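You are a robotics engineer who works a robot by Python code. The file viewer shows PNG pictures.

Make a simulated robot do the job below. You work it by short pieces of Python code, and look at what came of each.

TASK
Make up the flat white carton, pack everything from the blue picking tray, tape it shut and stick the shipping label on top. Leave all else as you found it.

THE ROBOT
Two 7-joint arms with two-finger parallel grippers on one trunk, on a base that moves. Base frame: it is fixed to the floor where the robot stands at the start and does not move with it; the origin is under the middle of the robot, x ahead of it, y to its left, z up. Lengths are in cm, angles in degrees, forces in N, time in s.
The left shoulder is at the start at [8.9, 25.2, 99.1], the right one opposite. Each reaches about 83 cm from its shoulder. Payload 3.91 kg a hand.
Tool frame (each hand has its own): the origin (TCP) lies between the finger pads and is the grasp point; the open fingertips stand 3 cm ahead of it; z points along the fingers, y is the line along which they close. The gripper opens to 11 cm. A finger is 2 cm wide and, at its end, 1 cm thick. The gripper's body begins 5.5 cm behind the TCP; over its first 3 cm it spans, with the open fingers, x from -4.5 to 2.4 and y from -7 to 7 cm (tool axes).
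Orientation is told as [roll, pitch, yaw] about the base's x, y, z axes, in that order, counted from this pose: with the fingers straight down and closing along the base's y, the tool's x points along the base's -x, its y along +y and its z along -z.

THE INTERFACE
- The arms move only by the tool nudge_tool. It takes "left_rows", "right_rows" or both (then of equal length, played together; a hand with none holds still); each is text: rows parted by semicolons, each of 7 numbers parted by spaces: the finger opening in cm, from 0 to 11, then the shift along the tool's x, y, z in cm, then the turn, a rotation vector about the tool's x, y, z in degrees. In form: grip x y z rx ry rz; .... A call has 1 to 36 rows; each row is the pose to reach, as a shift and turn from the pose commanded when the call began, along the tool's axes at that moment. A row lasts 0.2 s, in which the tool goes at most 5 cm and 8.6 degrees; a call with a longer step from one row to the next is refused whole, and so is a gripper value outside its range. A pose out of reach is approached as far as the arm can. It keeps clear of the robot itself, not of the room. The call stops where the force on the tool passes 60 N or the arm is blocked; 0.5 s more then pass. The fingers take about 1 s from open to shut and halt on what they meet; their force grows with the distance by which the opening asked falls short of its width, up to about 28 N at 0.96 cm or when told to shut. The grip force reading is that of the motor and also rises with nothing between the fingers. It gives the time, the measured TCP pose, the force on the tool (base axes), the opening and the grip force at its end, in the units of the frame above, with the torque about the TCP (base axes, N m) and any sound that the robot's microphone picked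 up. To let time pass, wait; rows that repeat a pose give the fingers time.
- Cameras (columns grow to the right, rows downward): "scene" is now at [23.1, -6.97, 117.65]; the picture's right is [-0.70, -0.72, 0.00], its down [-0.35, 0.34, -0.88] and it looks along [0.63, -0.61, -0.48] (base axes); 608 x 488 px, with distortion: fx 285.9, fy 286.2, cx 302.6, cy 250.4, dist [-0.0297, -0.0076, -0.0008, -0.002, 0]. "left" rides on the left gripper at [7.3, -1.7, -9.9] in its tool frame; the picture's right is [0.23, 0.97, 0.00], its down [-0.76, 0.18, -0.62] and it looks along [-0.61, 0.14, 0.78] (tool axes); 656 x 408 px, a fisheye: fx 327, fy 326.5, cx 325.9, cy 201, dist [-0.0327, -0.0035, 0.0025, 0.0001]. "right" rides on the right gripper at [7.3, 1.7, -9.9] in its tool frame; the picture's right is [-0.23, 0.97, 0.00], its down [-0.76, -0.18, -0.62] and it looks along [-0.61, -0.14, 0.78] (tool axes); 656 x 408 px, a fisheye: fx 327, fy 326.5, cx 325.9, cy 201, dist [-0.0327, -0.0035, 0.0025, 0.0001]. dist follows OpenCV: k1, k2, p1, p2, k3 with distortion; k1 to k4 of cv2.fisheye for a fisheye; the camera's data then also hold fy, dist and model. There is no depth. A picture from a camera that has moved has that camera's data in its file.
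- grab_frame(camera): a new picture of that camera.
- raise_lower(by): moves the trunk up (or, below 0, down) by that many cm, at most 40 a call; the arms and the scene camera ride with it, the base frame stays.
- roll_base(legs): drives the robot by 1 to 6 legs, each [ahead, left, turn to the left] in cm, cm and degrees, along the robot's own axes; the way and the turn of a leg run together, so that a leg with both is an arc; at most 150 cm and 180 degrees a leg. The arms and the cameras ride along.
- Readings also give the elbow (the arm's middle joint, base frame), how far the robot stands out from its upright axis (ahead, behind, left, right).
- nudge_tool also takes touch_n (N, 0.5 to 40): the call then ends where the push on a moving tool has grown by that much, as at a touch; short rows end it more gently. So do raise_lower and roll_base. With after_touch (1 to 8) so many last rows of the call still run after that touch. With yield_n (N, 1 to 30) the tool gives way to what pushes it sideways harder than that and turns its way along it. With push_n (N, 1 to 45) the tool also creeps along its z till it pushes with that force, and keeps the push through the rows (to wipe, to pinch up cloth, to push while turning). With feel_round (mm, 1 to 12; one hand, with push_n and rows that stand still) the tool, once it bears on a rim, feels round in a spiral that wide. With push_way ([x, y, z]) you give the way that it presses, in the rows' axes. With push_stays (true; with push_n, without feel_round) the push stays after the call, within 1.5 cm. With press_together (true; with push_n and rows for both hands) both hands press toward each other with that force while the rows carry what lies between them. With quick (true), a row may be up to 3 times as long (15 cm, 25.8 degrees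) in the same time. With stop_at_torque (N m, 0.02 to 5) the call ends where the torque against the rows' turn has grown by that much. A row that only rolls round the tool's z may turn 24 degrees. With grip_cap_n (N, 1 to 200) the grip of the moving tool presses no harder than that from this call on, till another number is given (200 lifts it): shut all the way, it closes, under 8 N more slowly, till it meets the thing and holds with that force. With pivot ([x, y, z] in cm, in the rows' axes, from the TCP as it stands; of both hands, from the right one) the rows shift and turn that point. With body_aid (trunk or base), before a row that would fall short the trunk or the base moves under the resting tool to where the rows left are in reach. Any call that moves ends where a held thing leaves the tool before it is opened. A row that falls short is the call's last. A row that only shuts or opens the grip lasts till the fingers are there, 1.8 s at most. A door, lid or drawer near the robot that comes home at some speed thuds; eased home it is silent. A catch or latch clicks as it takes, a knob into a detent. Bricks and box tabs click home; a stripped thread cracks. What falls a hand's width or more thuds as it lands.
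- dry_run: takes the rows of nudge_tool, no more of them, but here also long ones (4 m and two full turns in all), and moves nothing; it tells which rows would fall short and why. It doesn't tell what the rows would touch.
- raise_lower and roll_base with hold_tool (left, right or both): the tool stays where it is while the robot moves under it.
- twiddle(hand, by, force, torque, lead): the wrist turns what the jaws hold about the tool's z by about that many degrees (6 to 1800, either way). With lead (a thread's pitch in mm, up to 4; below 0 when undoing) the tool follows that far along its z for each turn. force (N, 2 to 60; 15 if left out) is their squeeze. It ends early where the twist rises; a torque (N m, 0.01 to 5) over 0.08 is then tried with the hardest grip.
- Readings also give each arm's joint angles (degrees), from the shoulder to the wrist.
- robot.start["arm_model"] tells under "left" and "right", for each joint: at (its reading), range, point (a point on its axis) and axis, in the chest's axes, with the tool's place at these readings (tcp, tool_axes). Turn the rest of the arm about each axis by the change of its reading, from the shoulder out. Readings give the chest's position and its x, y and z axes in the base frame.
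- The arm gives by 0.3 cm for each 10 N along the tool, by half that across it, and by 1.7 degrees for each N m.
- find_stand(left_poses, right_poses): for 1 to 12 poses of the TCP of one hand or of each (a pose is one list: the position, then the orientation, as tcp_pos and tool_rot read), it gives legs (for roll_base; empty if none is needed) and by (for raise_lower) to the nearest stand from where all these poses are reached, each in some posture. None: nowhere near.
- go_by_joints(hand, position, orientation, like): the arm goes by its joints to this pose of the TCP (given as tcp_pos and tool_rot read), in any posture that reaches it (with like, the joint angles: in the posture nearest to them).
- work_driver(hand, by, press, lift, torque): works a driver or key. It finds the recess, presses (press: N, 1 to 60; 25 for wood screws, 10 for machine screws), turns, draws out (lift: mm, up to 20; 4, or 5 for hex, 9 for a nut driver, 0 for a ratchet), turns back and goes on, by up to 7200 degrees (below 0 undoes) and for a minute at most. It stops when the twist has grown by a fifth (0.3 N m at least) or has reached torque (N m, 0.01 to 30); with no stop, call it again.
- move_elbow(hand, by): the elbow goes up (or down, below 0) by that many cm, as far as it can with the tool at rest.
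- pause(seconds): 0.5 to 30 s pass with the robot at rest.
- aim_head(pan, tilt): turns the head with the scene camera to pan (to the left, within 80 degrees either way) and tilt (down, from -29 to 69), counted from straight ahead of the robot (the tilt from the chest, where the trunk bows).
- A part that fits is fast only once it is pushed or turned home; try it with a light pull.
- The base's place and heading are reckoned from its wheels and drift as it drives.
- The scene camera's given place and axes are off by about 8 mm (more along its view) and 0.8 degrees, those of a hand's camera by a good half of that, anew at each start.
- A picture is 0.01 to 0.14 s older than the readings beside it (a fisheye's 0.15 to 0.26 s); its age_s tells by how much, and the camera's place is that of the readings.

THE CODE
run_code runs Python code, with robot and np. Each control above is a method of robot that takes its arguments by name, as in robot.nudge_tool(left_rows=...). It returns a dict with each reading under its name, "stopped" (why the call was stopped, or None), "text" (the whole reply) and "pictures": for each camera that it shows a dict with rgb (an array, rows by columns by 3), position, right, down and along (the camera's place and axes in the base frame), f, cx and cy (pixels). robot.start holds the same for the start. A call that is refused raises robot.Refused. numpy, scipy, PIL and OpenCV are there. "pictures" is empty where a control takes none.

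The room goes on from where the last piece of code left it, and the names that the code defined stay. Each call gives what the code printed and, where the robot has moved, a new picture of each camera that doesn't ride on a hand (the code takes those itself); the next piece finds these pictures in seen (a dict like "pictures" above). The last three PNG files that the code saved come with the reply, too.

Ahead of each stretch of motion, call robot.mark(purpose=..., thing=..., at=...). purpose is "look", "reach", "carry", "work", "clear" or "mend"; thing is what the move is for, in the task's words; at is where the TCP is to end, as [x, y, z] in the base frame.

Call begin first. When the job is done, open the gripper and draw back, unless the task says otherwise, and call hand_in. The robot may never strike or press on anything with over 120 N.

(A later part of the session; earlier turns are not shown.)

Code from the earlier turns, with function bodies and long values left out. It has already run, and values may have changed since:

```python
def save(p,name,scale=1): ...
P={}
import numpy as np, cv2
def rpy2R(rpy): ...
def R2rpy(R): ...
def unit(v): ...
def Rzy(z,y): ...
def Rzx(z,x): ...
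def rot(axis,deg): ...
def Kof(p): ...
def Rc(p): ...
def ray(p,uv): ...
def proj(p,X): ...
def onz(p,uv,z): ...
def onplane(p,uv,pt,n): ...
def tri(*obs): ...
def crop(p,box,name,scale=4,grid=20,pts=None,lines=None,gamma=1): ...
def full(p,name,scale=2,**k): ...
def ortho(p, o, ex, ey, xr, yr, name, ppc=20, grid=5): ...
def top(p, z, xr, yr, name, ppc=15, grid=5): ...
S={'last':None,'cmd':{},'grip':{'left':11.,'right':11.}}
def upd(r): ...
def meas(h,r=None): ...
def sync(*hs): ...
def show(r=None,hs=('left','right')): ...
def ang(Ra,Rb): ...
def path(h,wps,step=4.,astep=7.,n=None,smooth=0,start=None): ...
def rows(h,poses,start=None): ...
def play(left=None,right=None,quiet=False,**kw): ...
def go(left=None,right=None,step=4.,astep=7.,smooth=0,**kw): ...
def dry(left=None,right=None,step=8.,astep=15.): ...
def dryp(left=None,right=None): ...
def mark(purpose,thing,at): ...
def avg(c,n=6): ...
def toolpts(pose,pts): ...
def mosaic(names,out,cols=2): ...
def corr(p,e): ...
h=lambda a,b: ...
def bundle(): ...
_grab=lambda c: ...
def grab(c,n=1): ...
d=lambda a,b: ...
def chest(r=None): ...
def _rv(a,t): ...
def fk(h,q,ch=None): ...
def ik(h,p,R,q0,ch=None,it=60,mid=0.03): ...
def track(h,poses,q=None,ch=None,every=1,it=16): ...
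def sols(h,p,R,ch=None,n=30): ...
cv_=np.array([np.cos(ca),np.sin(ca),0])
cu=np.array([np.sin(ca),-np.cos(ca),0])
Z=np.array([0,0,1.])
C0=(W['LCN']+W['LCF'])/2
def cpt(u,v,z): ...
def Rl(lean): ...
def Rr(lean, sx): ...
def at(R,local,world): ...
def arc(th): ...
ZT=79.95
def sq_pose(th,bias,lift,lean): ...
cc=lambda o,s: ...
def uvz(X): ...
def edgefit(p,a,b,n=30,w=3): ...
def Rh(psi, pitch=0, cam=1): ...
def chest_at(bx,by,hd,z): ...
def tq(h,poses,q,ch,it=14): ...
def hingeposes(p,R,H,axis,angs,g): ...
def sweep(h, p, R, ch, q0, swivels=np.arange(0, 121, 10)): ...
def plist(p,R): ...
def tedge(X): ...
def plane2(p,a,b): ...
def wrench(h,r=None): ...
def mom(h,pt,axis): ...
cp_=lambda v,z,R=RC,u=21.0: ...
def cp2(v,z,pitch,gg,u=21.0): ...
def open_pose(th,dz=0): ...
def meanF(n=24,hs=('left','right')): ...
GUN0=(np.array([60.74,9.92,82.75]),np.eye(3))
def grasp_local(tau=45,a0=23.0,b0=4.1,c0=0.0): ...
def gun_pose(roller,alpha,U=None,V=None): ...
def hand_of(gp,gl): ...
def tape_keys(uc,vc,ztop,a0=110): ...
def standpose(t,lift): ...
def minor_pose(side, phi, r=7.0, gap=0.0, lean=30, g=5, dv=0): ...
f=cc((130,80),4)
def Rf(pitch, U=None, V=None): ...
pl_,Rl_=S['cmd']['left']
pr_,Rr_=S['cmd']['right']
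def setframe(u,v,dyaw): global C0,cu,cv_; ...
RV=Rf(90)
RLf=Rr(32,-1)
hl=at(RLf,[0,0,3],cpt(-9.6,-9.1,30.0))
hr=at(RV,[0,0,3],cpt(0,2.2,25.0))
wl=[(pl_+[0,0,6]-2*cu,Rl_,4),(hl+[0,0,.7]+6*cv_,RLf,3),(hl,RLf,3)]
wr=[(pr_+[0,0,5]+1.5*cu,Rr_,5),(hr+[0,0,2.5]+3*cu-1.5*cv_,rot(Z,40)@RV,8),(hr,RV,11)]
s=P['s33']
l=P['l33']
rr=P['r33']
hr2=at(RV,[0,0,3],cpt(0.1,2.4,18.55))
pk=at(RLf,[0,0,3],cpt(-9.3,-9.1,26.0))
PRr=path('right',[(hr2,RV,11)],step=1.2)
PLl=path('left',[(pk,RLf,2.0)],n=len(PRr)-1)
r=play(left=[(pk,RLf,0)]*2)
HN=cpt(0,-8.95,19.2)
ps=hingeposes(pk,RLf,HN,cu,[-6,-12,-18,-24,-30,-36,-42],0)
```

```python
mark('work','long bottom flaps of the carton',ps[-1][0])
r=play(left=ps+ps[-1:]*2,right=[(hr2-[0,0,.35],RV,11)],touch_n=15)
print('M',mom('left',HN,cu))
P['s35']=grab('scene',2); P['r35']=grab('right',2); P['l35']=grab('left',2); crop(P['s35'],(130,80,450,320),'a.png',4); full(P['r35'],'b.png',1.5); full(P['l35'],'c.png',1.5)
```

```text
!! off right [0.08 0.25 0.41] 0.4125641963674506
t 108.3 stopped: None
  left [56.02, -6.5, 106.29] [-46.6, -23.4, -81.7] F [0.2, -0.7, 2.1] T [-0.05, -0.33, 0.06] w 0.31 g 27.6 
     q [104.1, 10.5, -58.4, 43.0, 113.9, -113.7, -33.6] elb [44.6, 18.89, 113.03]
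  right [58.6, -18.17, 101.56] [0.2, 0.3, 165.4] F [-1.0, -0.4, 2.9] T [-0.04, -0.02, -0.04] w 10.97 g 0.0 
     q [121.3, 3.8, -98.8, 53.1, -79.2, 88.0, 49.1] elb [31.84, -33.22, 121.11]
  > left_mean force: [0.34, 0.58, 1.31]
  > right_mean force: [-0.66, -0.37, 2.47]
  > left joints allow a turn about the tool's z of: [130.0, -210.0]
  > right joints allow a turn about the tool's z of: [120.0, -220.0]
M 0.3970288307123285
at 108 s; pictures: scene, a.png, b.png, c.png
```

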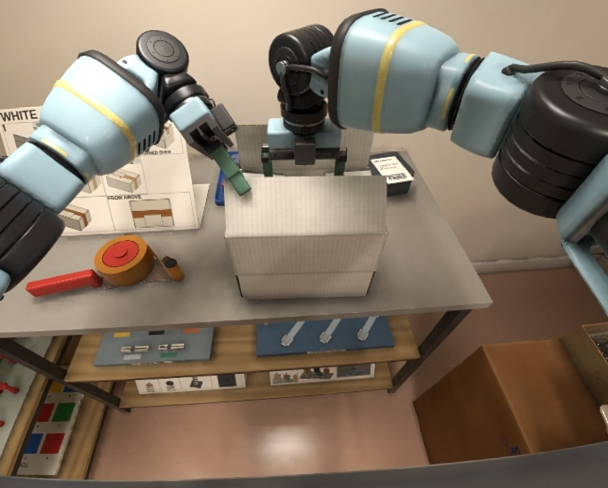

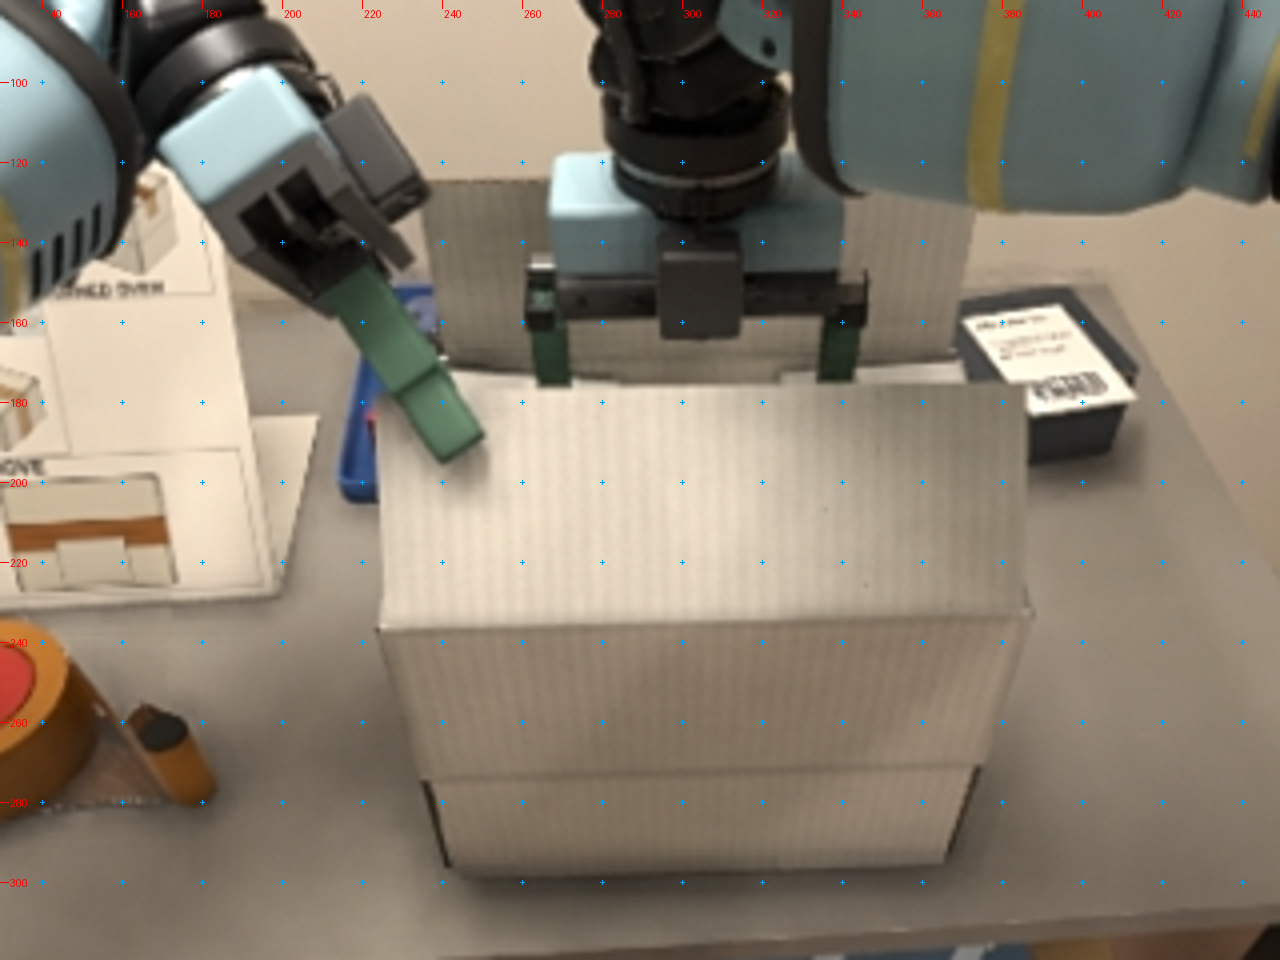

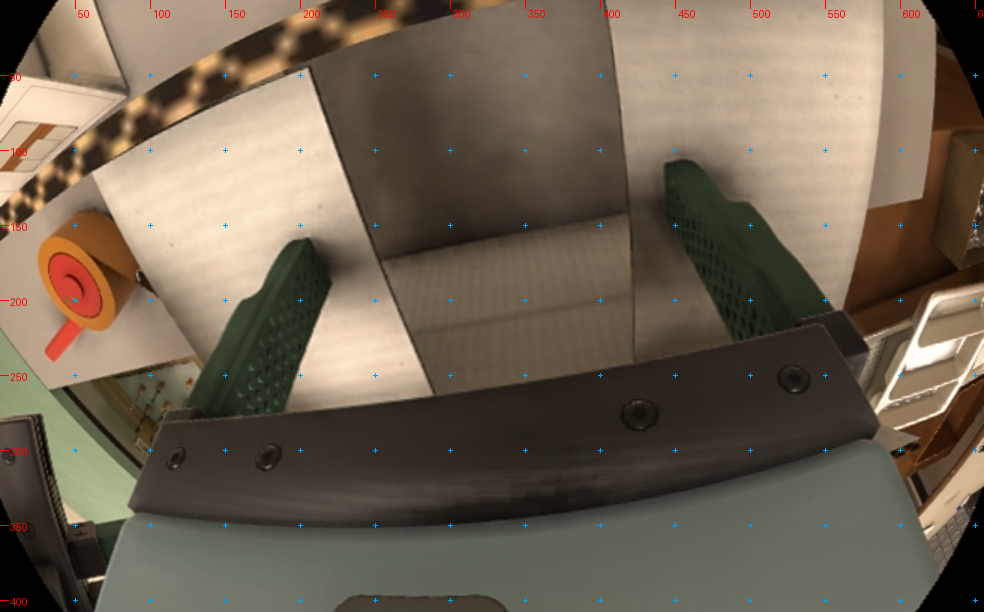

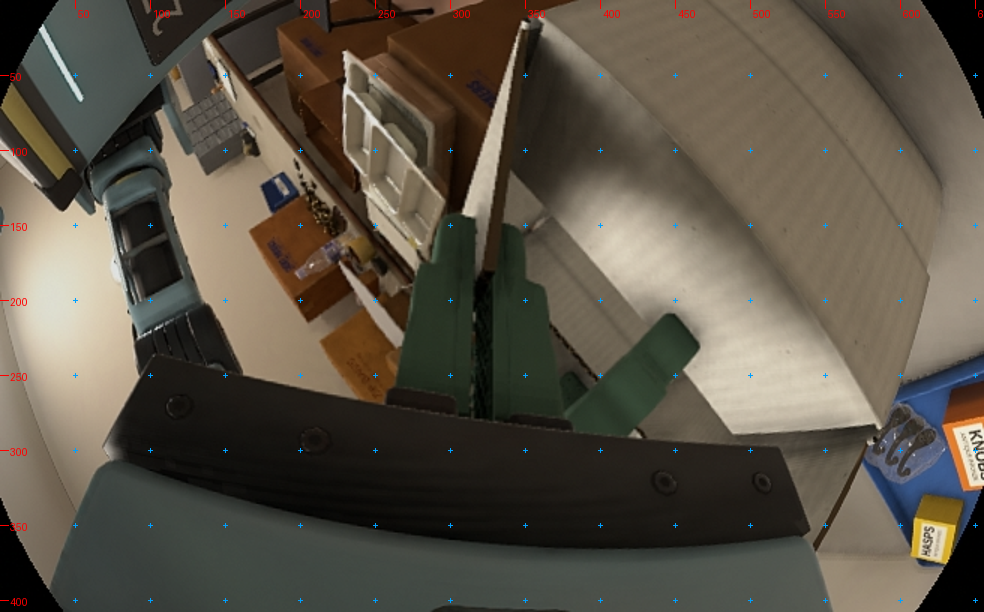

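```python
def near_push(phi,rho,g_,r=6.3,dz=0,u=-10.15,base=None):
    t=np.radians(phi); e=np.sin(t)*cv_+np.cos(t)*Z; n=-np.cos(t)*cv_+np.sin(t)*Z
    R=rot(cu,-rho)@(RLf if base is None else base); q=HN+u*cu+r*e+(.17+dz)*n
    return (at(R,[1,-g_/2,3],q),R,g_)
print(uvz(near_push(42,42,.31)[0]),uvz(meas('left')[0]))
seq=[(43,41,1.2),(46,37,2.2),(51,32,3.0),(57,27,3.6),(63,21,3.6),(69,15,3.6),(75,9,3.6),(81,4,3.6),(86,0,3.6),(89,-3,3.6)]
ps=[near_push(*a) for a in seq]
mark('work','long bottom flaps of the carton',ps[-1][0])
r=play(left=ps+ps[-1:]*2,touch_n=16)
show(r,('right',)); print('tip',uvz(toolpts(meas('left'),[[1,-1.8,3]])[0]))
P['s36']=grab('scene',2); P['r36']=grab('right',2); P['l36']=grab('left',2); crop(P['s36'],(130,80,450,320),'a.png',4); full(P['r36'],'b.png',1.5); full(P['l36'],'c.png',1.5)
```

```text
[-10.89  -2.69  26.18] [-10.83  -2.98  26.34]
t 111.2 stopped: None
  left [57.67, -6.8, 102.82] [2.8, -32.8, -106.0] F [-1.1, -0.1, 5.0] T [0.01, 0.15, 0.0] w 3.61 g 0.5 
     q [97.6, 27.0, -61.6, 82.1, 92.1, -81.8, -40.6] elb [43.65, 28.17, 110.04]
  > left_mean force: [-1.64, 0.56, 5.98]
  > right_mean force: [0.84, -0.33, 2.67]
  > left joints allow a turn about the tool's z of: [130.0, -210.0]
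t 111.2 stopped: None
  right [58.58, -18.16, 101.59] [0.1, 0.3, 165.5] F [0.5, -0.8, 3.2] T [-0.05, -0.01, -0.01] w 10.97 g 0.1 
     q [120.9, 3.7, -98.9, 52.9, -79.2, 87.8, 48.8] elb [31.84, -33.22, 121.11]
  > left_mean force: [-1.64, 0.56, 5.98]
  > right_mean force: [0.84, -0.33, 2.67]
  > left joints allow a turn about the tool's z of: [130.0, -210.0]
tip [-10.16  -2.98  19.74]
at 111 s; pictures: scene, a.png, b.png, c.png
```

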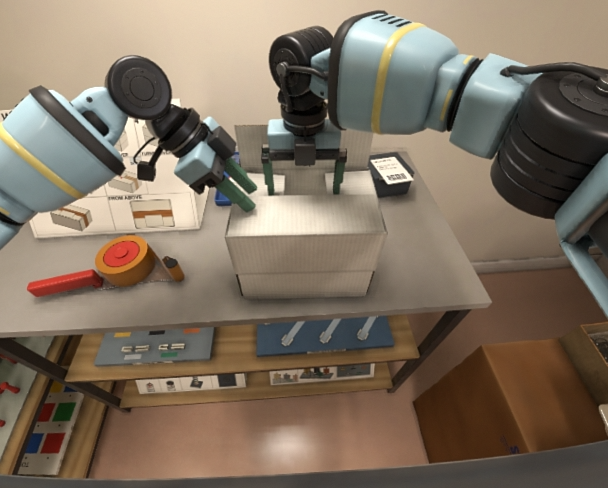

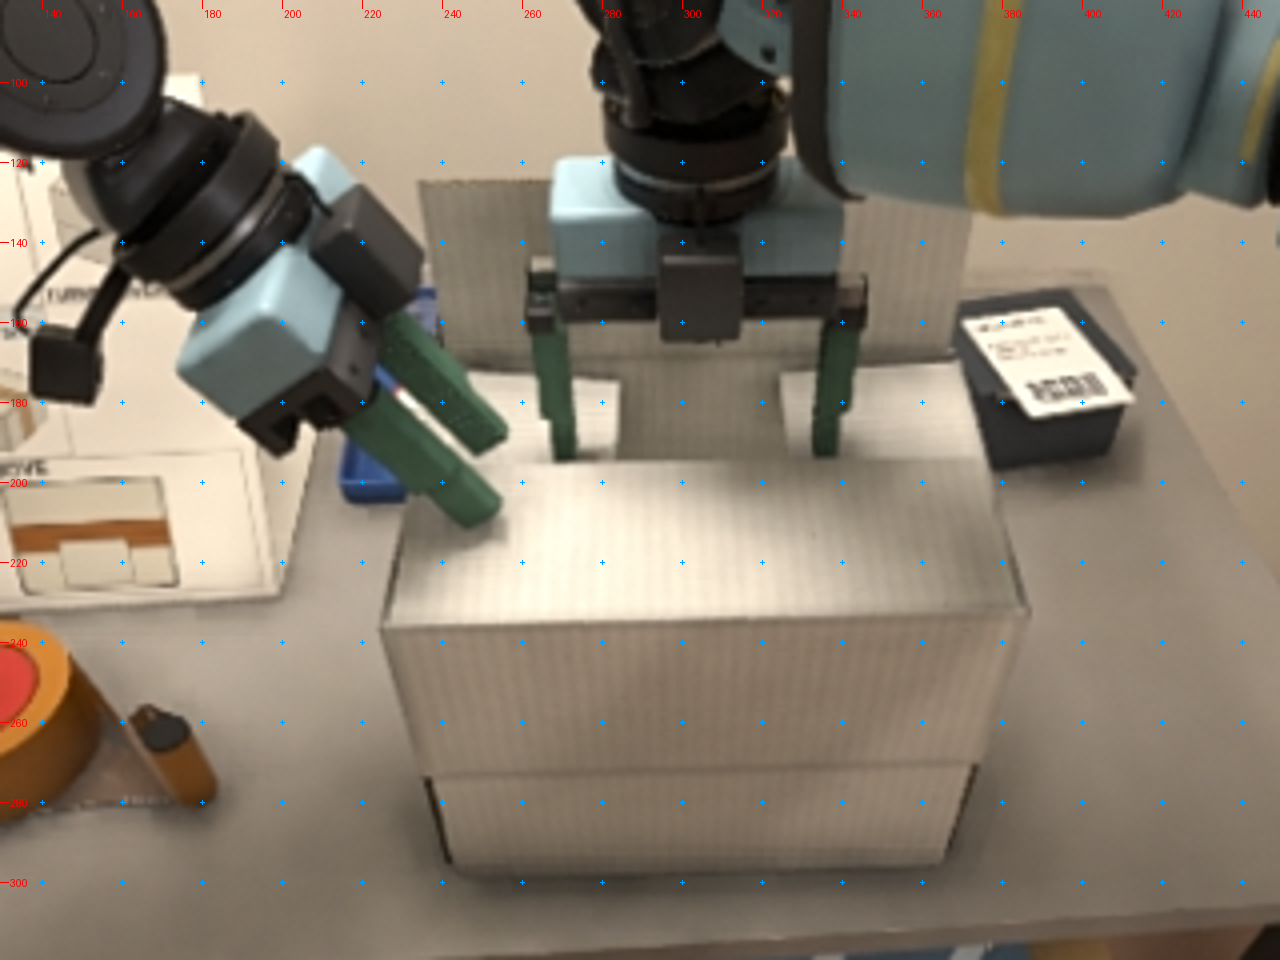

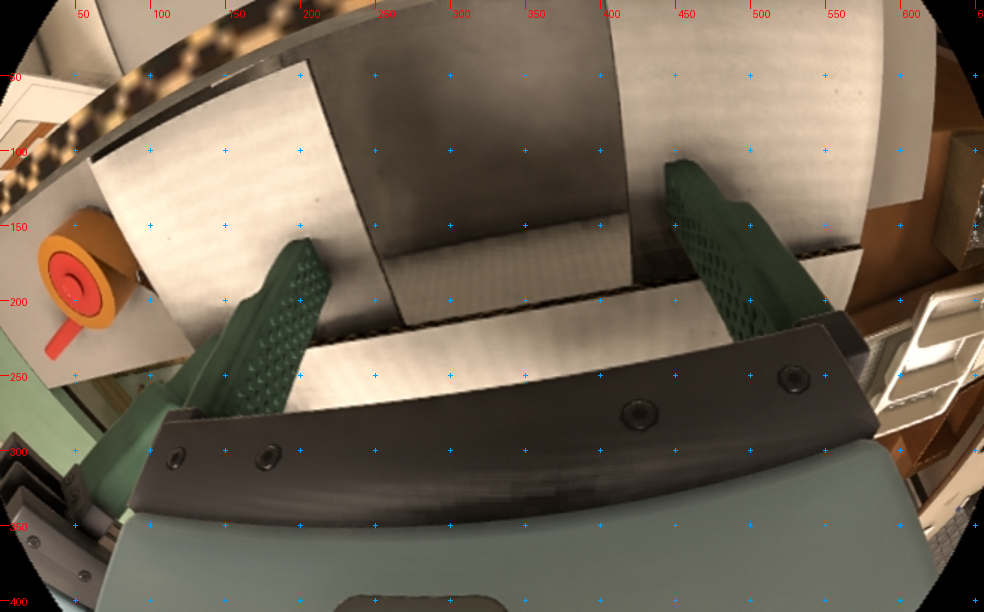

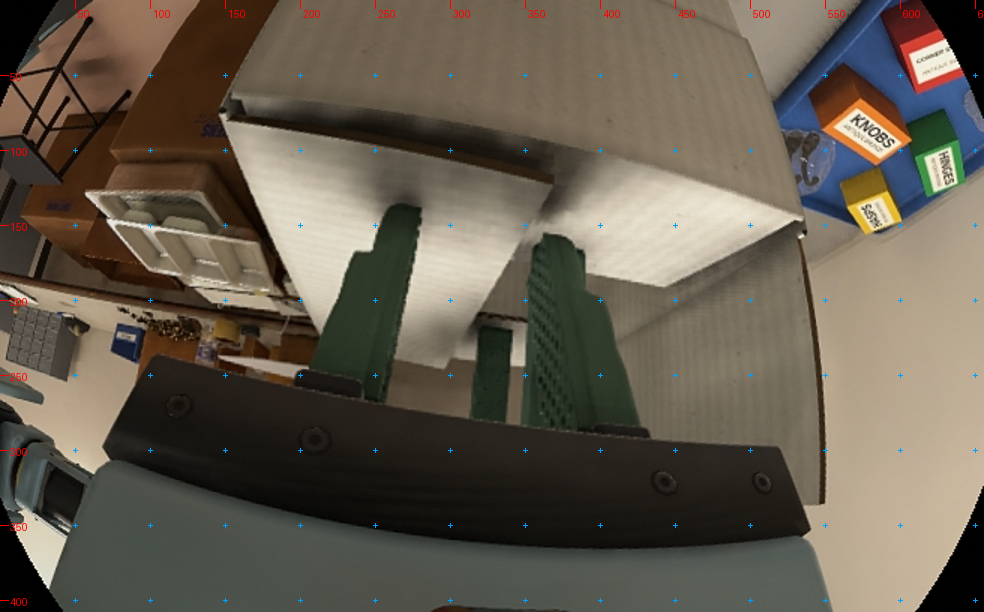

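```python
HF=cpt(0,9.1,19.2); gF=3.0; uF=0.5
def far_hook(phi,pitch,d=1.6,gap=0,u=None,H=None):
    u=uF if u is None else u; H=HF if H is None else H
    t=np.radians(phi); e=-np.sin(t)*cv_+np.cos(t)*Z; n=np.cos(t)*cv_+np.sin(t)*Z; R=Rf(pitch)
    if 90-phi>pitch: return (at(R,[-1,0,3-d],H+u*cu+9.05*e+(.17+gap)*n),R,gF)
    return (at(R,[-1,0,3],H+u*cu+(9.05-d)*e+(.17+gap)*n),R,gF)
h0=far_hook(0,45,gap=1.8)
wr=[(hr2+[0,0,5],RV,8),(at(Rf(68),[0,0,3],cpt(uF,7,30.5)),Rf(68),gF),(h0[0]+[0,0,3],h0[1],gF),h0]
seq=[(0,45,1),(0,45,.2),(7,45,0),(15,45,0),(23,45,0),(31,45,0),(39,45,0),(46,45,0),(54,41,0),(62,38,0),(70,34,0),(78,30,0),(85,27,0),(90,26,0)]
arcF=[far_hook(a,b,gap=c) for a,b,c in seq]
PRr=path('right',wr,smooth=1,step=3.5)
track('right',PRr+arcF,every=4); dryp(right=PRr+arcF)
```

```text
0 [ 58.6 -18.5 104.4] [123.   4. -98.  51. -78.  91.  48.] elb [ 31. -33. 122.] wr [ 59. -18. 123.] 
4 [ 62.2 -19.8 112.8] [131.   8. -96.  63. -93.  81.  55.] elb [ 30. -35. 127.] wr [ 55. -18. 130.] 
8 [ 66.5 -20.9 109.9] [ 125.   12.  -98.   72. -118.   68.   69.] elb [ 30. -37. 124.] wr [ 54. -18. 123.] 
12 [ 62.5 -19.9 109.6] [ 126.   16.  -97.   84. -121.   72.   76.] elb [ 29. -39. 124.] wr [ 50. -17. 123.] 
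16 [ 58.5 -18.8 107.3] [ 125.   18.  -99.   95. -124.   76.   84.] elb [ 28. -41. 123.] wr [ 45. -15. 121.] 
20 [ 55.8 -18.2 103.2] [ 122.   19. -107.  108. -148.   80.  103.] elb [ 28. -41. 121.] wr [ 40. -14. 113.] 
22 [ 55.5 -18.1 101.5] [ 121.   18. -111.  109. -154.   81.  108.] elb [ 29. -41. 120.] wr [ 39. -14. 110.] 
23 of 23 rows: every row is in reach
at 111 s; pictures: scene
```

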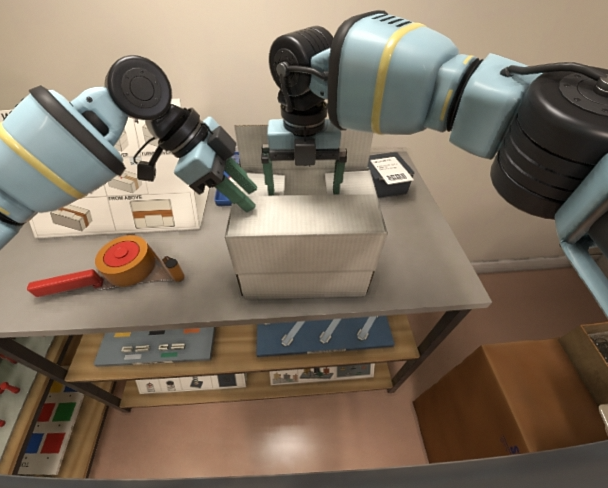

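```python
PLl=[near_push(90,-3,g_,dz=dz) for g_,dz in ((2.6,0),(1.6,-.1),(.7,-.2),(0,-.3),(0,-.4))]
mark('reach','far long bottom flap',h0[0])
r=play(left=PLl,right=[S['cmd']['right']+(11,)]+PRr)
print('tip',uvz(toolpts(meas('left'),[[1,0,3]])[0]))
P['s37']=grab('scene',2); P['r37']=grab('right',2); P['l37']=grab('left',2); crop(P['s37'],(130,80,450,320),'a.png',4); full(P['r37'],'b.png',1.5); full(P['l37'],'c.png',1.5)
```

```text
!! off left [-0.19  0.07  0.47] 0.8798242627188309
t 113.7 stopped: None
  left [56.01, -6.41, 102.46] [3.4, -32.8, -106.4] F [1.9, -0.9, 5.8] T [-0.08, -0.03, 0.0] w 0.0 g 22.5 
     q [96.0, 29.2, -61.4, 88.0, 91.1, -80.8, -37.6] elb [43.58, 29.32, 109.26]
  right [66.66, -20.92, 109.97] [-0.2, 45.2, 165.5] F [0.5, 0.8, -0.1] T [0.02, 0.01, -0.02] w 3.03 g 0.1 
     q [130.1, 10.5, -105.9, 71.8, -112.7, 63.0, 71.2] elb [29.58, -36.69, 125.49]
  > left joints allow a turn about the tool's z of: [130.0, -210.0]
  > right joints allow a turn about the tool's z of: [130.0, -240.0]
tip [-10.12  -2.86  19.45]
at 114 s; pictures: scene, a.png, b.png, c.png
```

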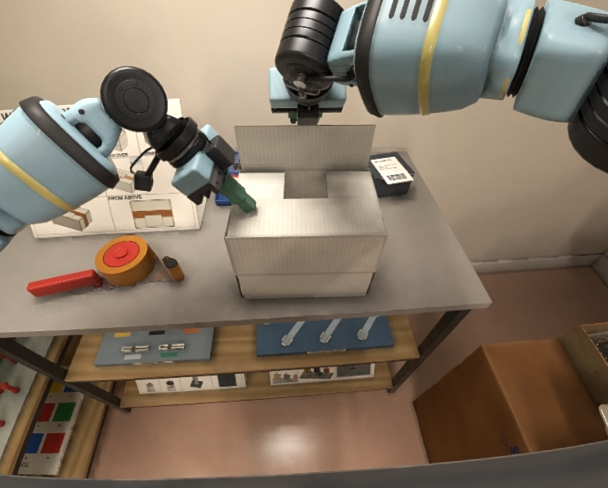

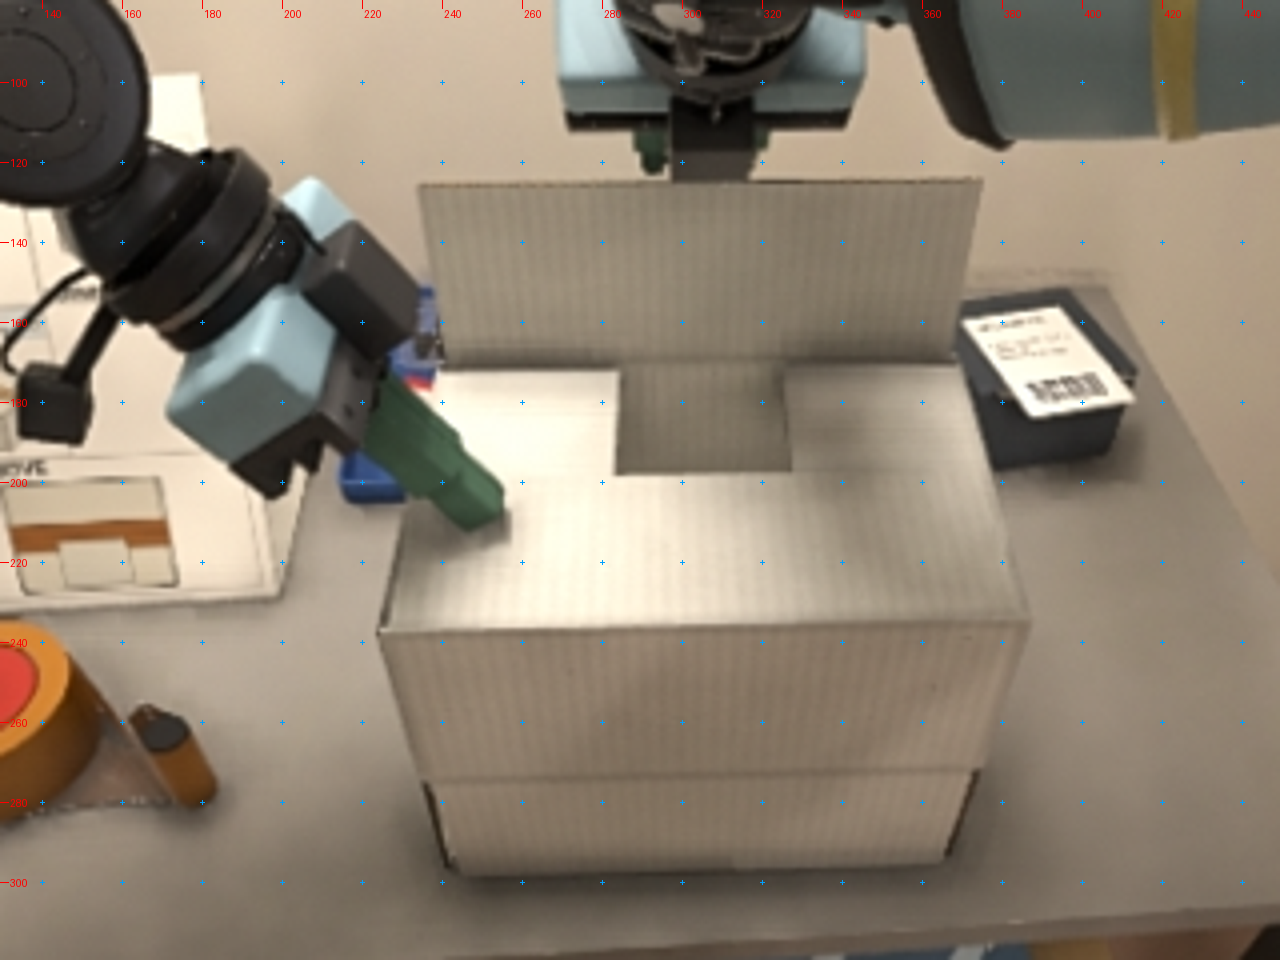

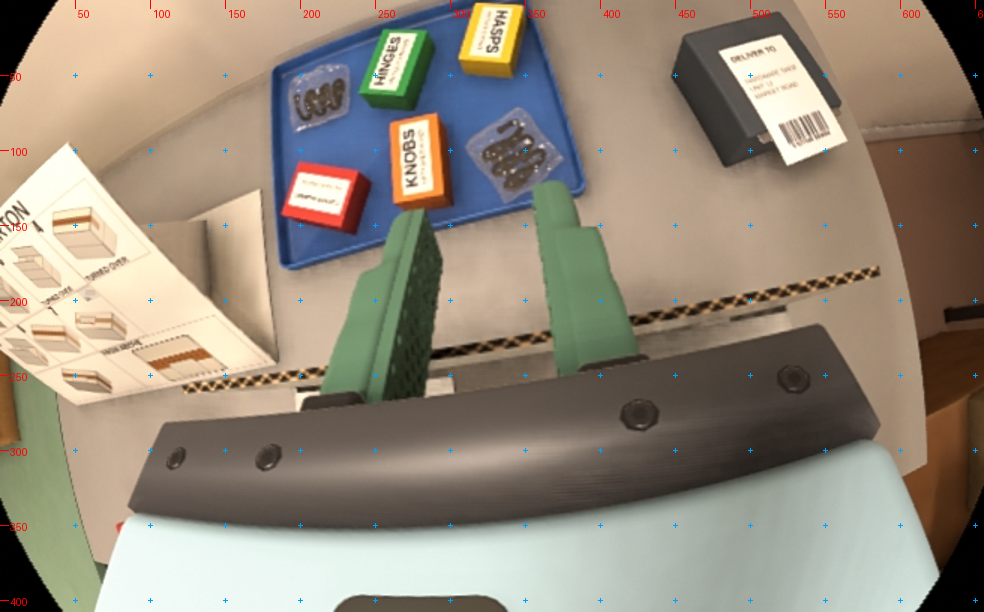

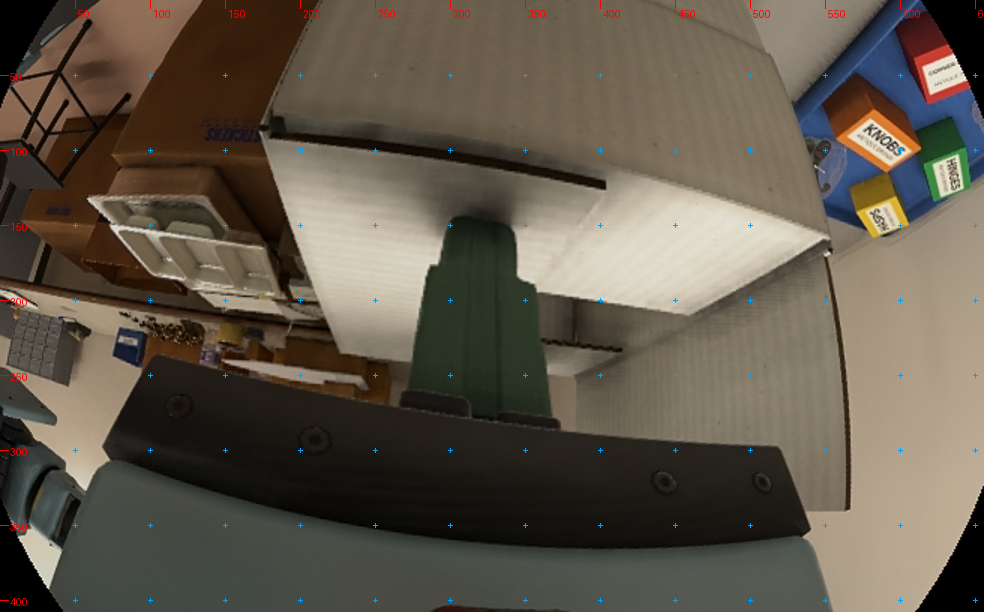

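```python
print('far top',uvz(onz(P['r37'],(330/1.5,335/1.5),ZT+28.3)),uvz(onz(P['r37'],(800/1.5,285/1.5),ZT+28.3)))
HF=cpt(0,9.2,19.25)
arcF=[far_hook(a,b,gap=c) for a,b,c in seq]
mark('work','far long bottom flap',arcF[-1][0])
r=play(left=[near_push(90,-3,0,dz=-.7),near_push(90,-3,0,dz=-1.0)],right=arcF+arcF[-1:]*2,touch_n=22)
print('tip L',uvz(toolpts(meas('left'),[[1,0,3]])[0]),'tip R',uvz(toolpts(meas('right'),[[-1,0,3]])[0]))
P['s38']=grab('scene',2); P['r38']=grab('right',2); P['l38']=grab('left',2); crop(P['s38'],(130,80,450,320),'a.png',4); full(P['r38'],'b.png',1.5); full(P['l38'],'c.png',1.5)
```

```text
far top [-4.73 10.48 28.3 ] [ 9.51  9.4  28.3 ]
!! off left [-0.34  0.13  0.99] 1.204594511214332
!! off right [-0.05  0.07  0.48] 0.9171791702147531
t 120.4 stopped: None
  left [55.86, -6.35, 102.38] [3.8, -33.1, -106.7] F [-0.3, 1.3, 16.4] T [-0.11, 0.05, -0.04] w 0.0 g 21.7 
     q [95.8, 29.4, -61.2, 88.3, 91.1, -80.5, -37.8] elb [43.18, 29.71, 109.33]
  right [55.55, -18.02, 102.06] [-0.3, 64.8, 164.9] F [0.0, -0.4, 4.5] T [-0.04, -0.09, -0.01] w 3.03 g 0.0 
     q [128.0, 14.8, -118.2, 108.7, -150.9, 78.2, 114.9] elb [28.59, -39.2, 123.73]
  > left_mean force: [0.09, 0.68, 16.81]
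  > right_mean force: [-0.16, -0.19, 4.2]
  > left joints allow a turn about the tool's z of: [130.0, -210.0]
  > right joints allow a turn about the tool's z of: [80.0, -310.0]
tip L [-10.13  -3.01  19.38] tip R [ 0.46  1.72 19.93]
at 120 s; pictures: scene, a.png, b.png, c.png
```

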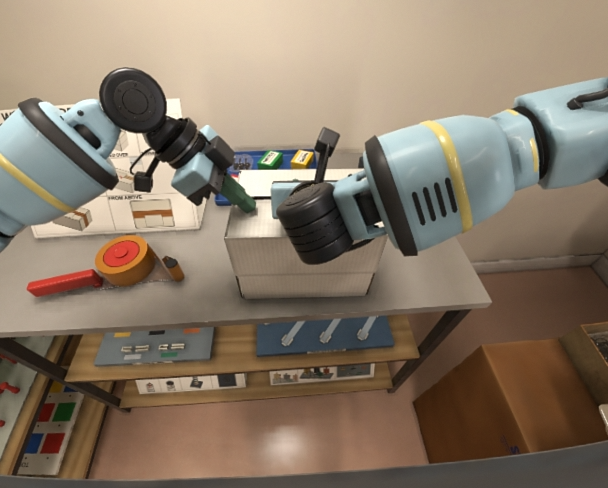

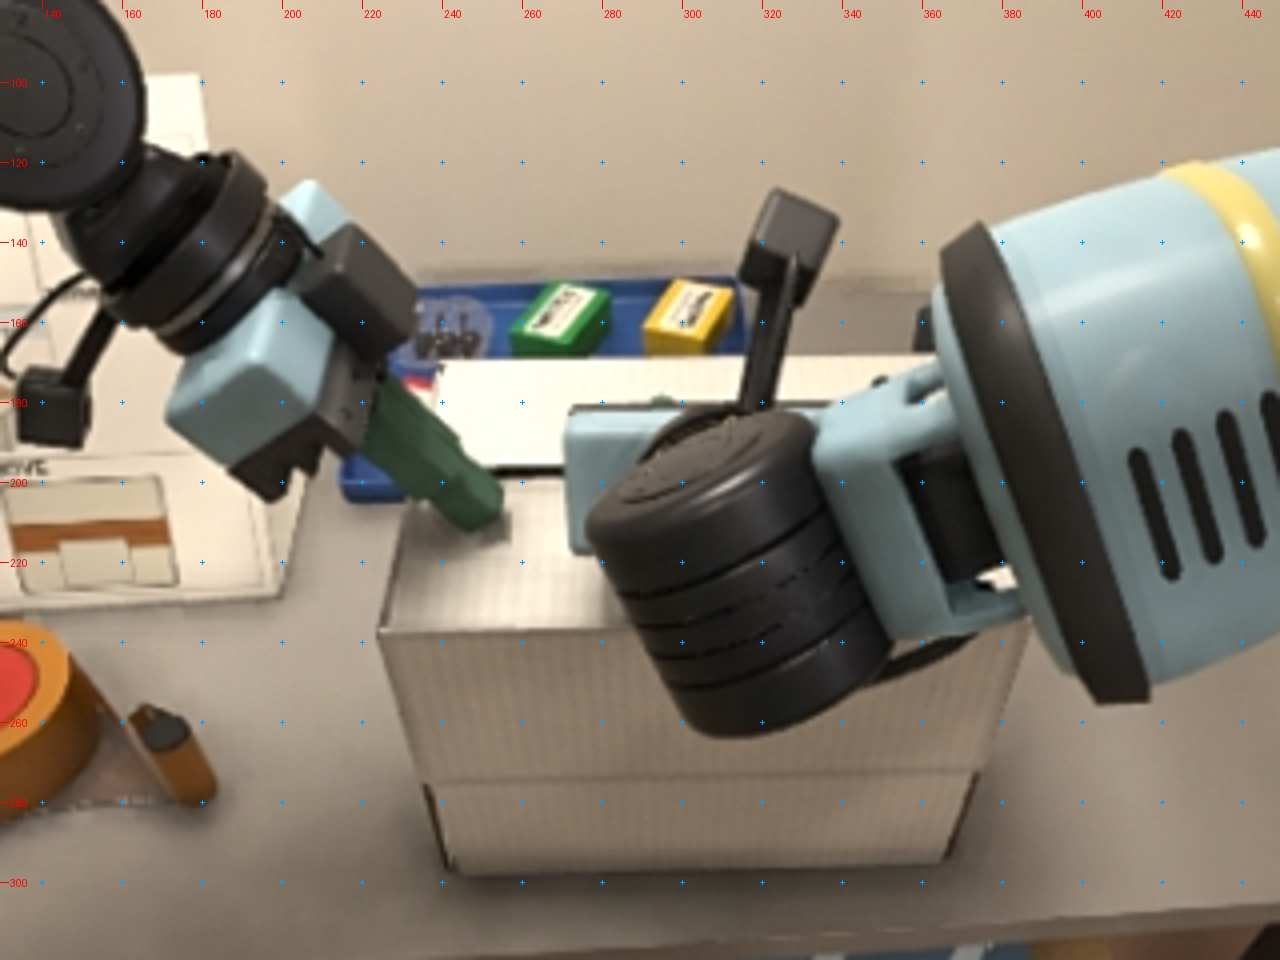

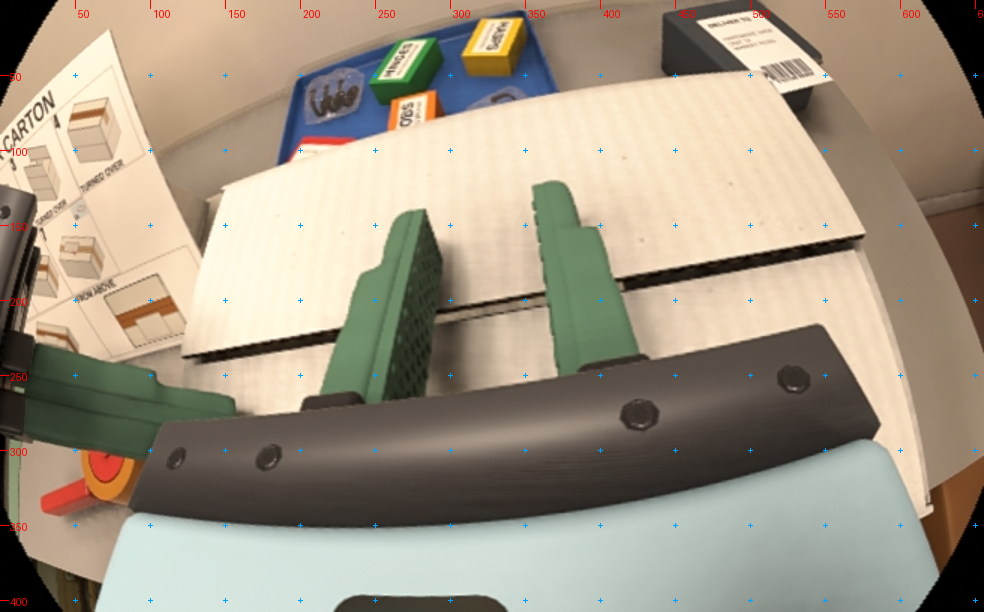

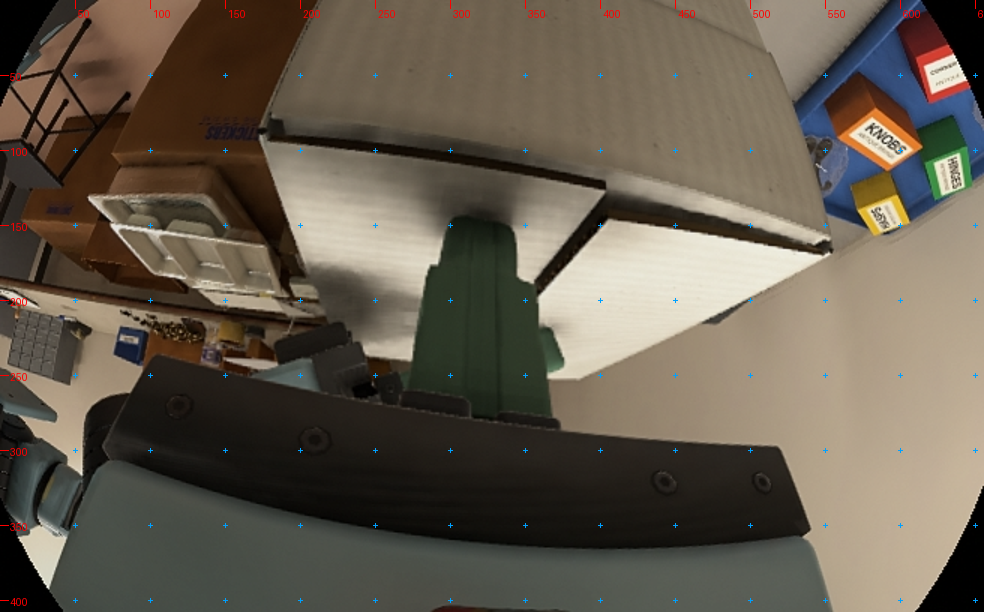

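```python
rr=P['r38']; k=1/1.5
print('seam far-flap edge',uvz(onz(rr,(183*k,355*k),ZT+20.0)),uvz(onz(rr,(864*k,236*k),ZT+20.0)))
print('near-flap edge',uvz(onz(rr,(196*k,362*k),ZT+19.35)),uvz(onz(rr,(855*k,250*k),ZT+19.35)))
print('far hinge',uvz(onz(rr,(222*k,187*k),ZT+19.4)),uvz(onz(rr,(765*k,72*k),ZT+19.4)),'near right',uvz(onz(rr,(932*k,510*k),ZT+19.3)))
crop(P['r33'],(30,100,160,220),'t1.png',6,grid=0,gamma=.7)
crop(P['s3'],(100,225,180,300),'t2.png',9.6,grid=0,gamma=.7)
crop(P['l0'],(360,200,440,280),'t3.png',9,grid=0,gamma=.6)
crop(P['l2'],(80,65,160,145),'t4.png',9,grid=0,gamma=.6)
mosaic(['t1.png','t2.png','t3.png','t4.png'],'a.png')
```

```text
seam far-flap edge [-11.84   0.26  20.  ] [12.88 -0.22 20.  ]
near-flap edge [-11.69   0.18  19.35] [12.73 -0.34 19.35]
far hinge [-12.23   9.26  19.4 ] [13.34  8.72 19.4 ] near right [12.87 -9.37 19.3 ]
at 120 s; pictures: a.png
```

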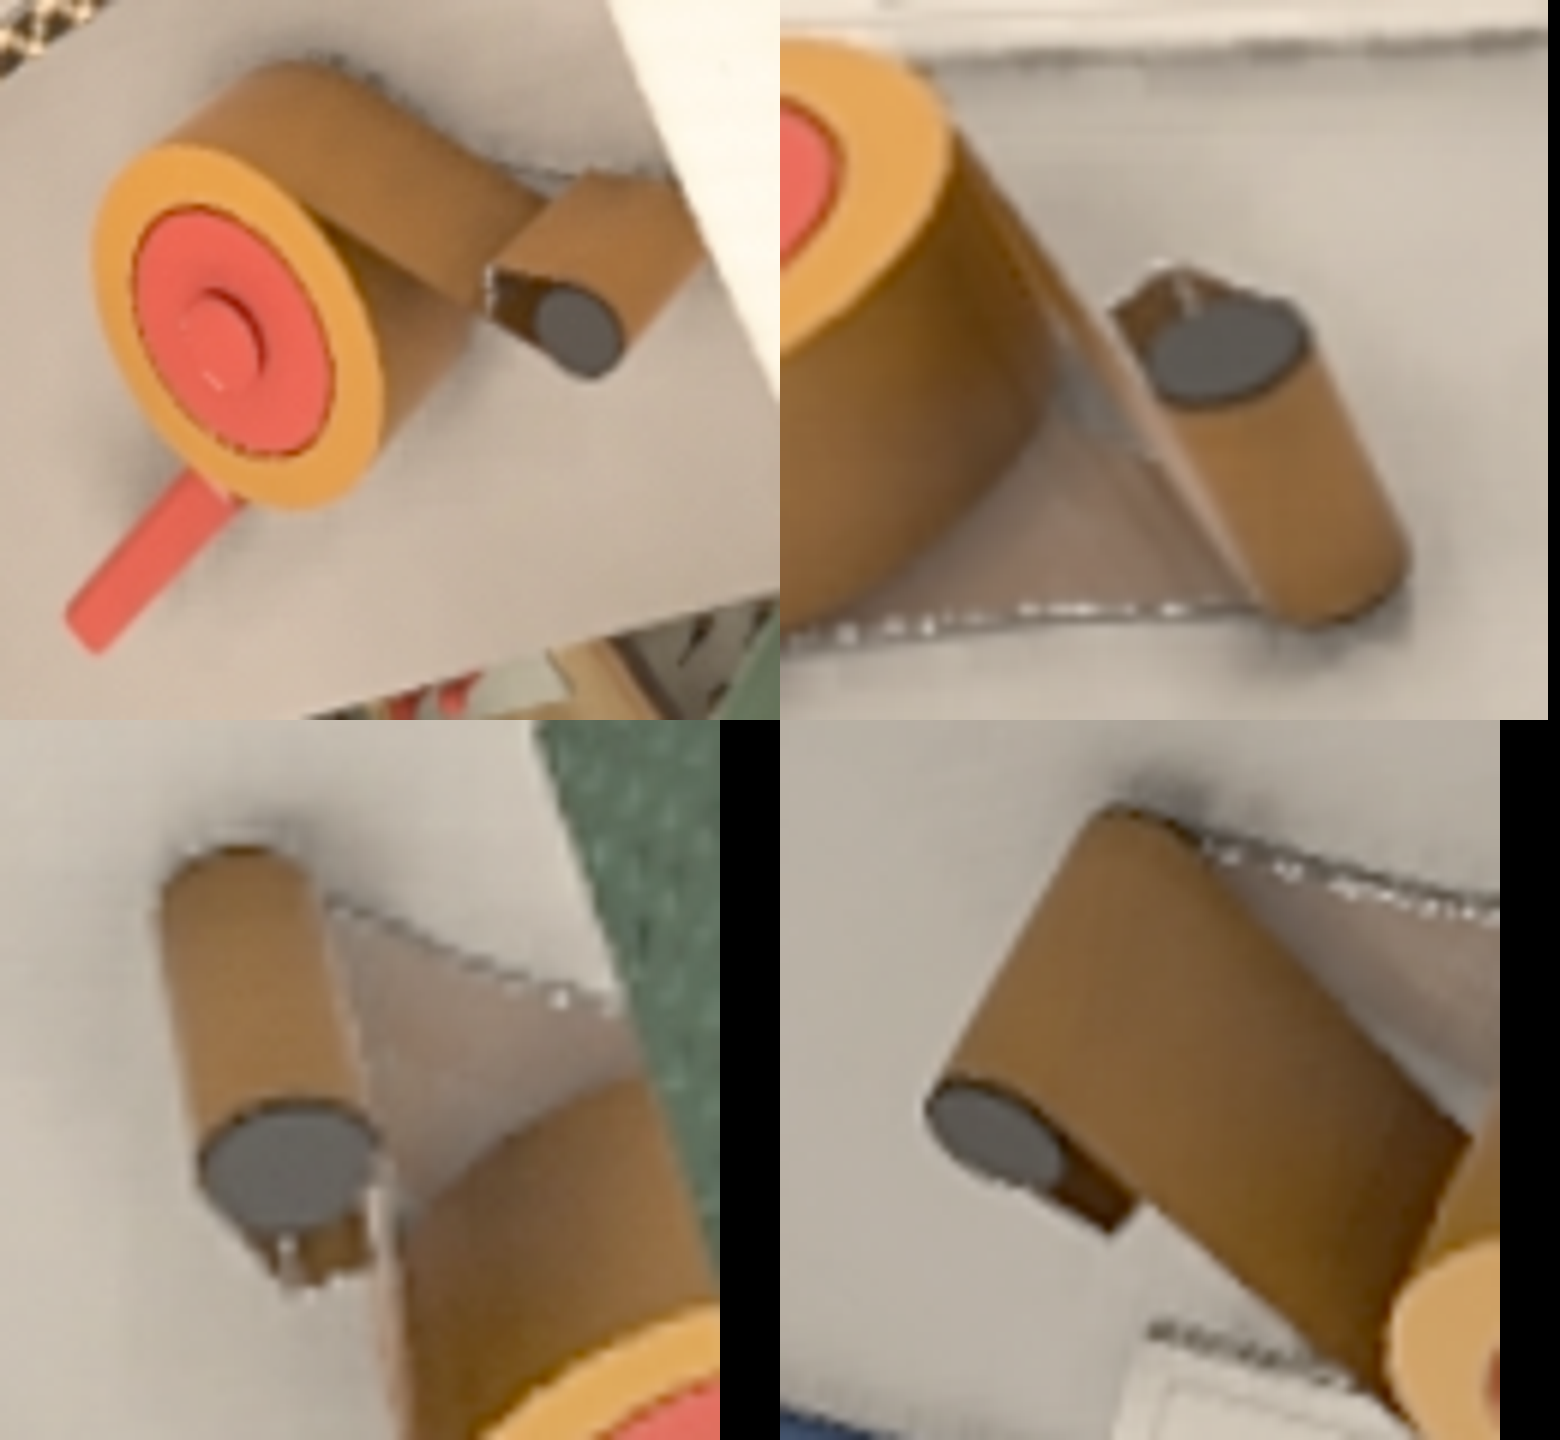

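```python
setframe(0.3,-0.05,-1.15)
RHd=Rf(28); hold=at(RHd,[-1,0,3],cpt(0.0,1.1,18.5))
mark('work','long bottom flaps of the carton',hold)
r=go(right=[(at(RHd,[-1,0,3],cpt(0.0,1.15,19.5)),RHd,3),(hold,RHd,3)],step=.4)
r=upd(robot.move_elbow(hand='right',by=-26)); show(r)
print('tip R',uvz(toolpts(meas('right'),[[-1,0,3]])[0]))
gl=grasp_local(41,19.9,4.1,0.7)
pg,Rg=hand_of(GUN0,gl); print(pg,R2rpy(Rg))
pl_,Rl_=S['cmd']['left']
Rmid=rot(Z,90)@Rr(15,-1)
wl=[(pl_+[0,0,3.5],Rl_,0),(np.array([56,8,105]),rot(Z,80)@Rr(10,-1),3),(pg+[-2,3,12],rot(Z,-25)@Rg,5),(pg-5.5*Rg[:,2],Rg,5),(pg,Rg,5)]
PLl=path('left',wl,smooth=1); track('left',PLl,every=4); dryp(left=PLl)
```

```text
frame [ 56.09 -18.01  79.95] yaw -15.550000000000002
!! off right [-0.07  0.13  0.73] 1.2369162952794563
t 121.6 stopped: None
  right [54.98, -17.59, 101.47] [-0.6, 63.2, 163.8] F [-0.1, -0.1, 11.6] T [-0.15, -0.23, 0.0] w 3.03 g 0.1 
     q [127.3, 14.2, -117.3, 108.7, -149.1, 79.2, 114.7] elb [29.07, -39.09, 123.62]
  > right joints allow a turn about the tool's z of: [80.0, -310.0]
t 122.9 stopped: None
  left [55.84, -6.34, 102.38] [3.9, -33.0, -106.7] F [-0.2, -0.4, 15.7] T [-0.05, 0.0, -0.01] w 0.0 g 22.4 
     q [95.5, 29.4, -61.3, 88.2, 91.0, -80.3, -37.9] elb [43.53, 29.77, 109.1]
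  right [55.03, -17.34, 101.57] [-0.8, 63.4, 163.9] F [-0.1, -0.2, 12.8] T [-0.17, -0.27, -0.01] w 3.03 g 0.6 
     q [102.1, 20.0, -90.2, 108.6, -164.5, 89.8, 90.7] elb [27.67, -42.0, 110.81]
  > right hand out of reach, approached as far as the arm can: row 1
tip R [-0.38  1.03 19.38]
[64.84 29.82 83.45] [ 0. 41. 90.]
0 [ 56.2  -6.1 104. ] [ 99.  30. -63.  87.  93. -81. -36.] elb [ 43.  30. 111.] wr [ 58.   4. 120.] 
4 [ 56.1  -1.4 104.9] [106.  38. -72.  97.  90. -80.  -4.] elb [ 43.  34. 115.] wr [ 55.   7. 122.] 
8 [ 56.1   3.6 105. ] [113.  43. -79. 102.  87. -84.  24.] elb [ 42.  36. 117.] wr [ 53.   8. 123.] 
12 [ 56.3   8.8 104.6] [119.  46. -87. 102.  90. -90.  47.] elb [ 41.  38. 120.] wr [ 54.  10. 123.] 
16 [ 58.1  15.6 102.1] [115.  53. -87.  92. 100. -90.  55.] elb [ 39.  41. 118.] wr [ 60.  19. 121.] 
20 [60.  22.4 99.4] [109.  57. -84.  78. 110. -92.  62.] elb [ 37.  44. 116.] wr [ 64.  28. 117.] 
24 [61.9 29.3 96.8] [102.  58. -79.  60. 118. -97.  68.] elb [ 37.  44. 114.] wr [ 67.  39. 112.] 
28 [63.9 33.2 91.2] [ 89.  58. -68.  49. 120. -90.  80.] elb [ 36.  44. 110.] wr [ 66.  45. 106.] 
31 [64.8 29.8 83.4] [ 76.  54. -57.  52. 115. -76.  88.] elb [ 35.  43. 105.] wr [65. 42. 98.] 
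32 of 32 rows: left hand would fall short: row 29, 30, 31, 32 (row 29: joint 7 at its end (1 is at the shoulder); short by 0.6 cm and 98.0 degrees; another posture of the arm reaches the last pose; with body_aid the robot looks for a place from which the rows are in reach)
at 123 s; pictures: scene
```

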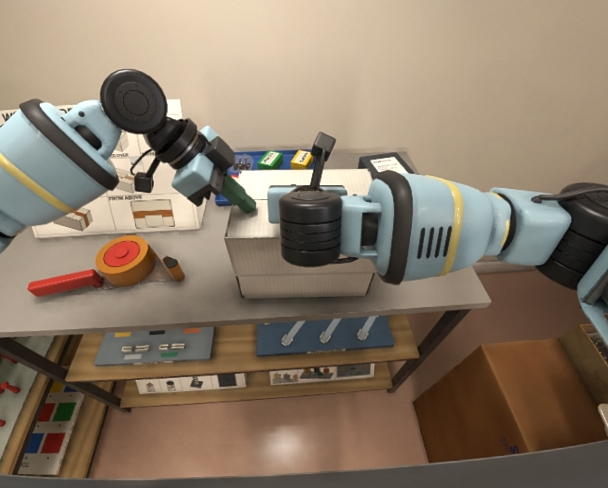

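```python
for c,n in (('scene','s60'),('left','l60'),('right','r60')):
    p=grab(c,n)
    full(P[n],n+'.png')
show()
print(S['cmd'])
```

```text
Traceback (most recent call last):
  File "code80", line 2, in <module>
    p=grab(c,n)
  File "code12", line 6, in grab
    ps=[_grab(c) for _ in range(n)]; p=dict(ps[0])
                          ~~~~~^^^
TypeError: 'str' object cannot be interpreted as an integer
at 123 s; pictures: none, as the robot has not moved
```

```python
for c,n in (('scene','s60'),('left','l60'),('right','r60')):
    P[n]=grab(c,3)
    full(P[n],n+'.png')
show()
print(S['cmd'])
```

```text
t 122.9 stopped: None
  left [55.84, -6.34, 102.38] [3.9, -33.0, -106.7] F [-0.2, -0.4, 15.7] T [-0.05, 0.0, -0.01] w 0.0 g 22.4 
     q [95.5, 29.4, -61.3, 88.2, 91.0, -80.3, -37.9] elb [43.53, 29.77, 109.1]
  right [55.03, -17.34, 101.57] [-0.8, 63.4, 163.9] F [-0.1, -0.2, 12.8] T [-0.17, -0.27, -0.01] w 3.03 g 0.6 
     q [102.1, 20.0, -90.2, 108.6, -164.5, 89.8, 90.7] elb [27.67, -42.0, 110.81]
  > right hand out of reach, approached as far as the arm can: row 1
{'left': (array([ 56.2 ,  -6.48, 101.39]), array([[ 0.24,  0.97, -0.09],
       [ 0.81, -0.25, -0.52],
       [-0.53,  0.05, -0.85]])), 'right': (array([ 55.05, -17.72, 100.74]), array([[ 0.45, -0.27,  0.85],
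       [-0.13, -0.96, -0.24],
       [ 0.88,  0.  , -0.47]]))}
at 123 s; pictures: s60.png, l60.png, r60.png
```

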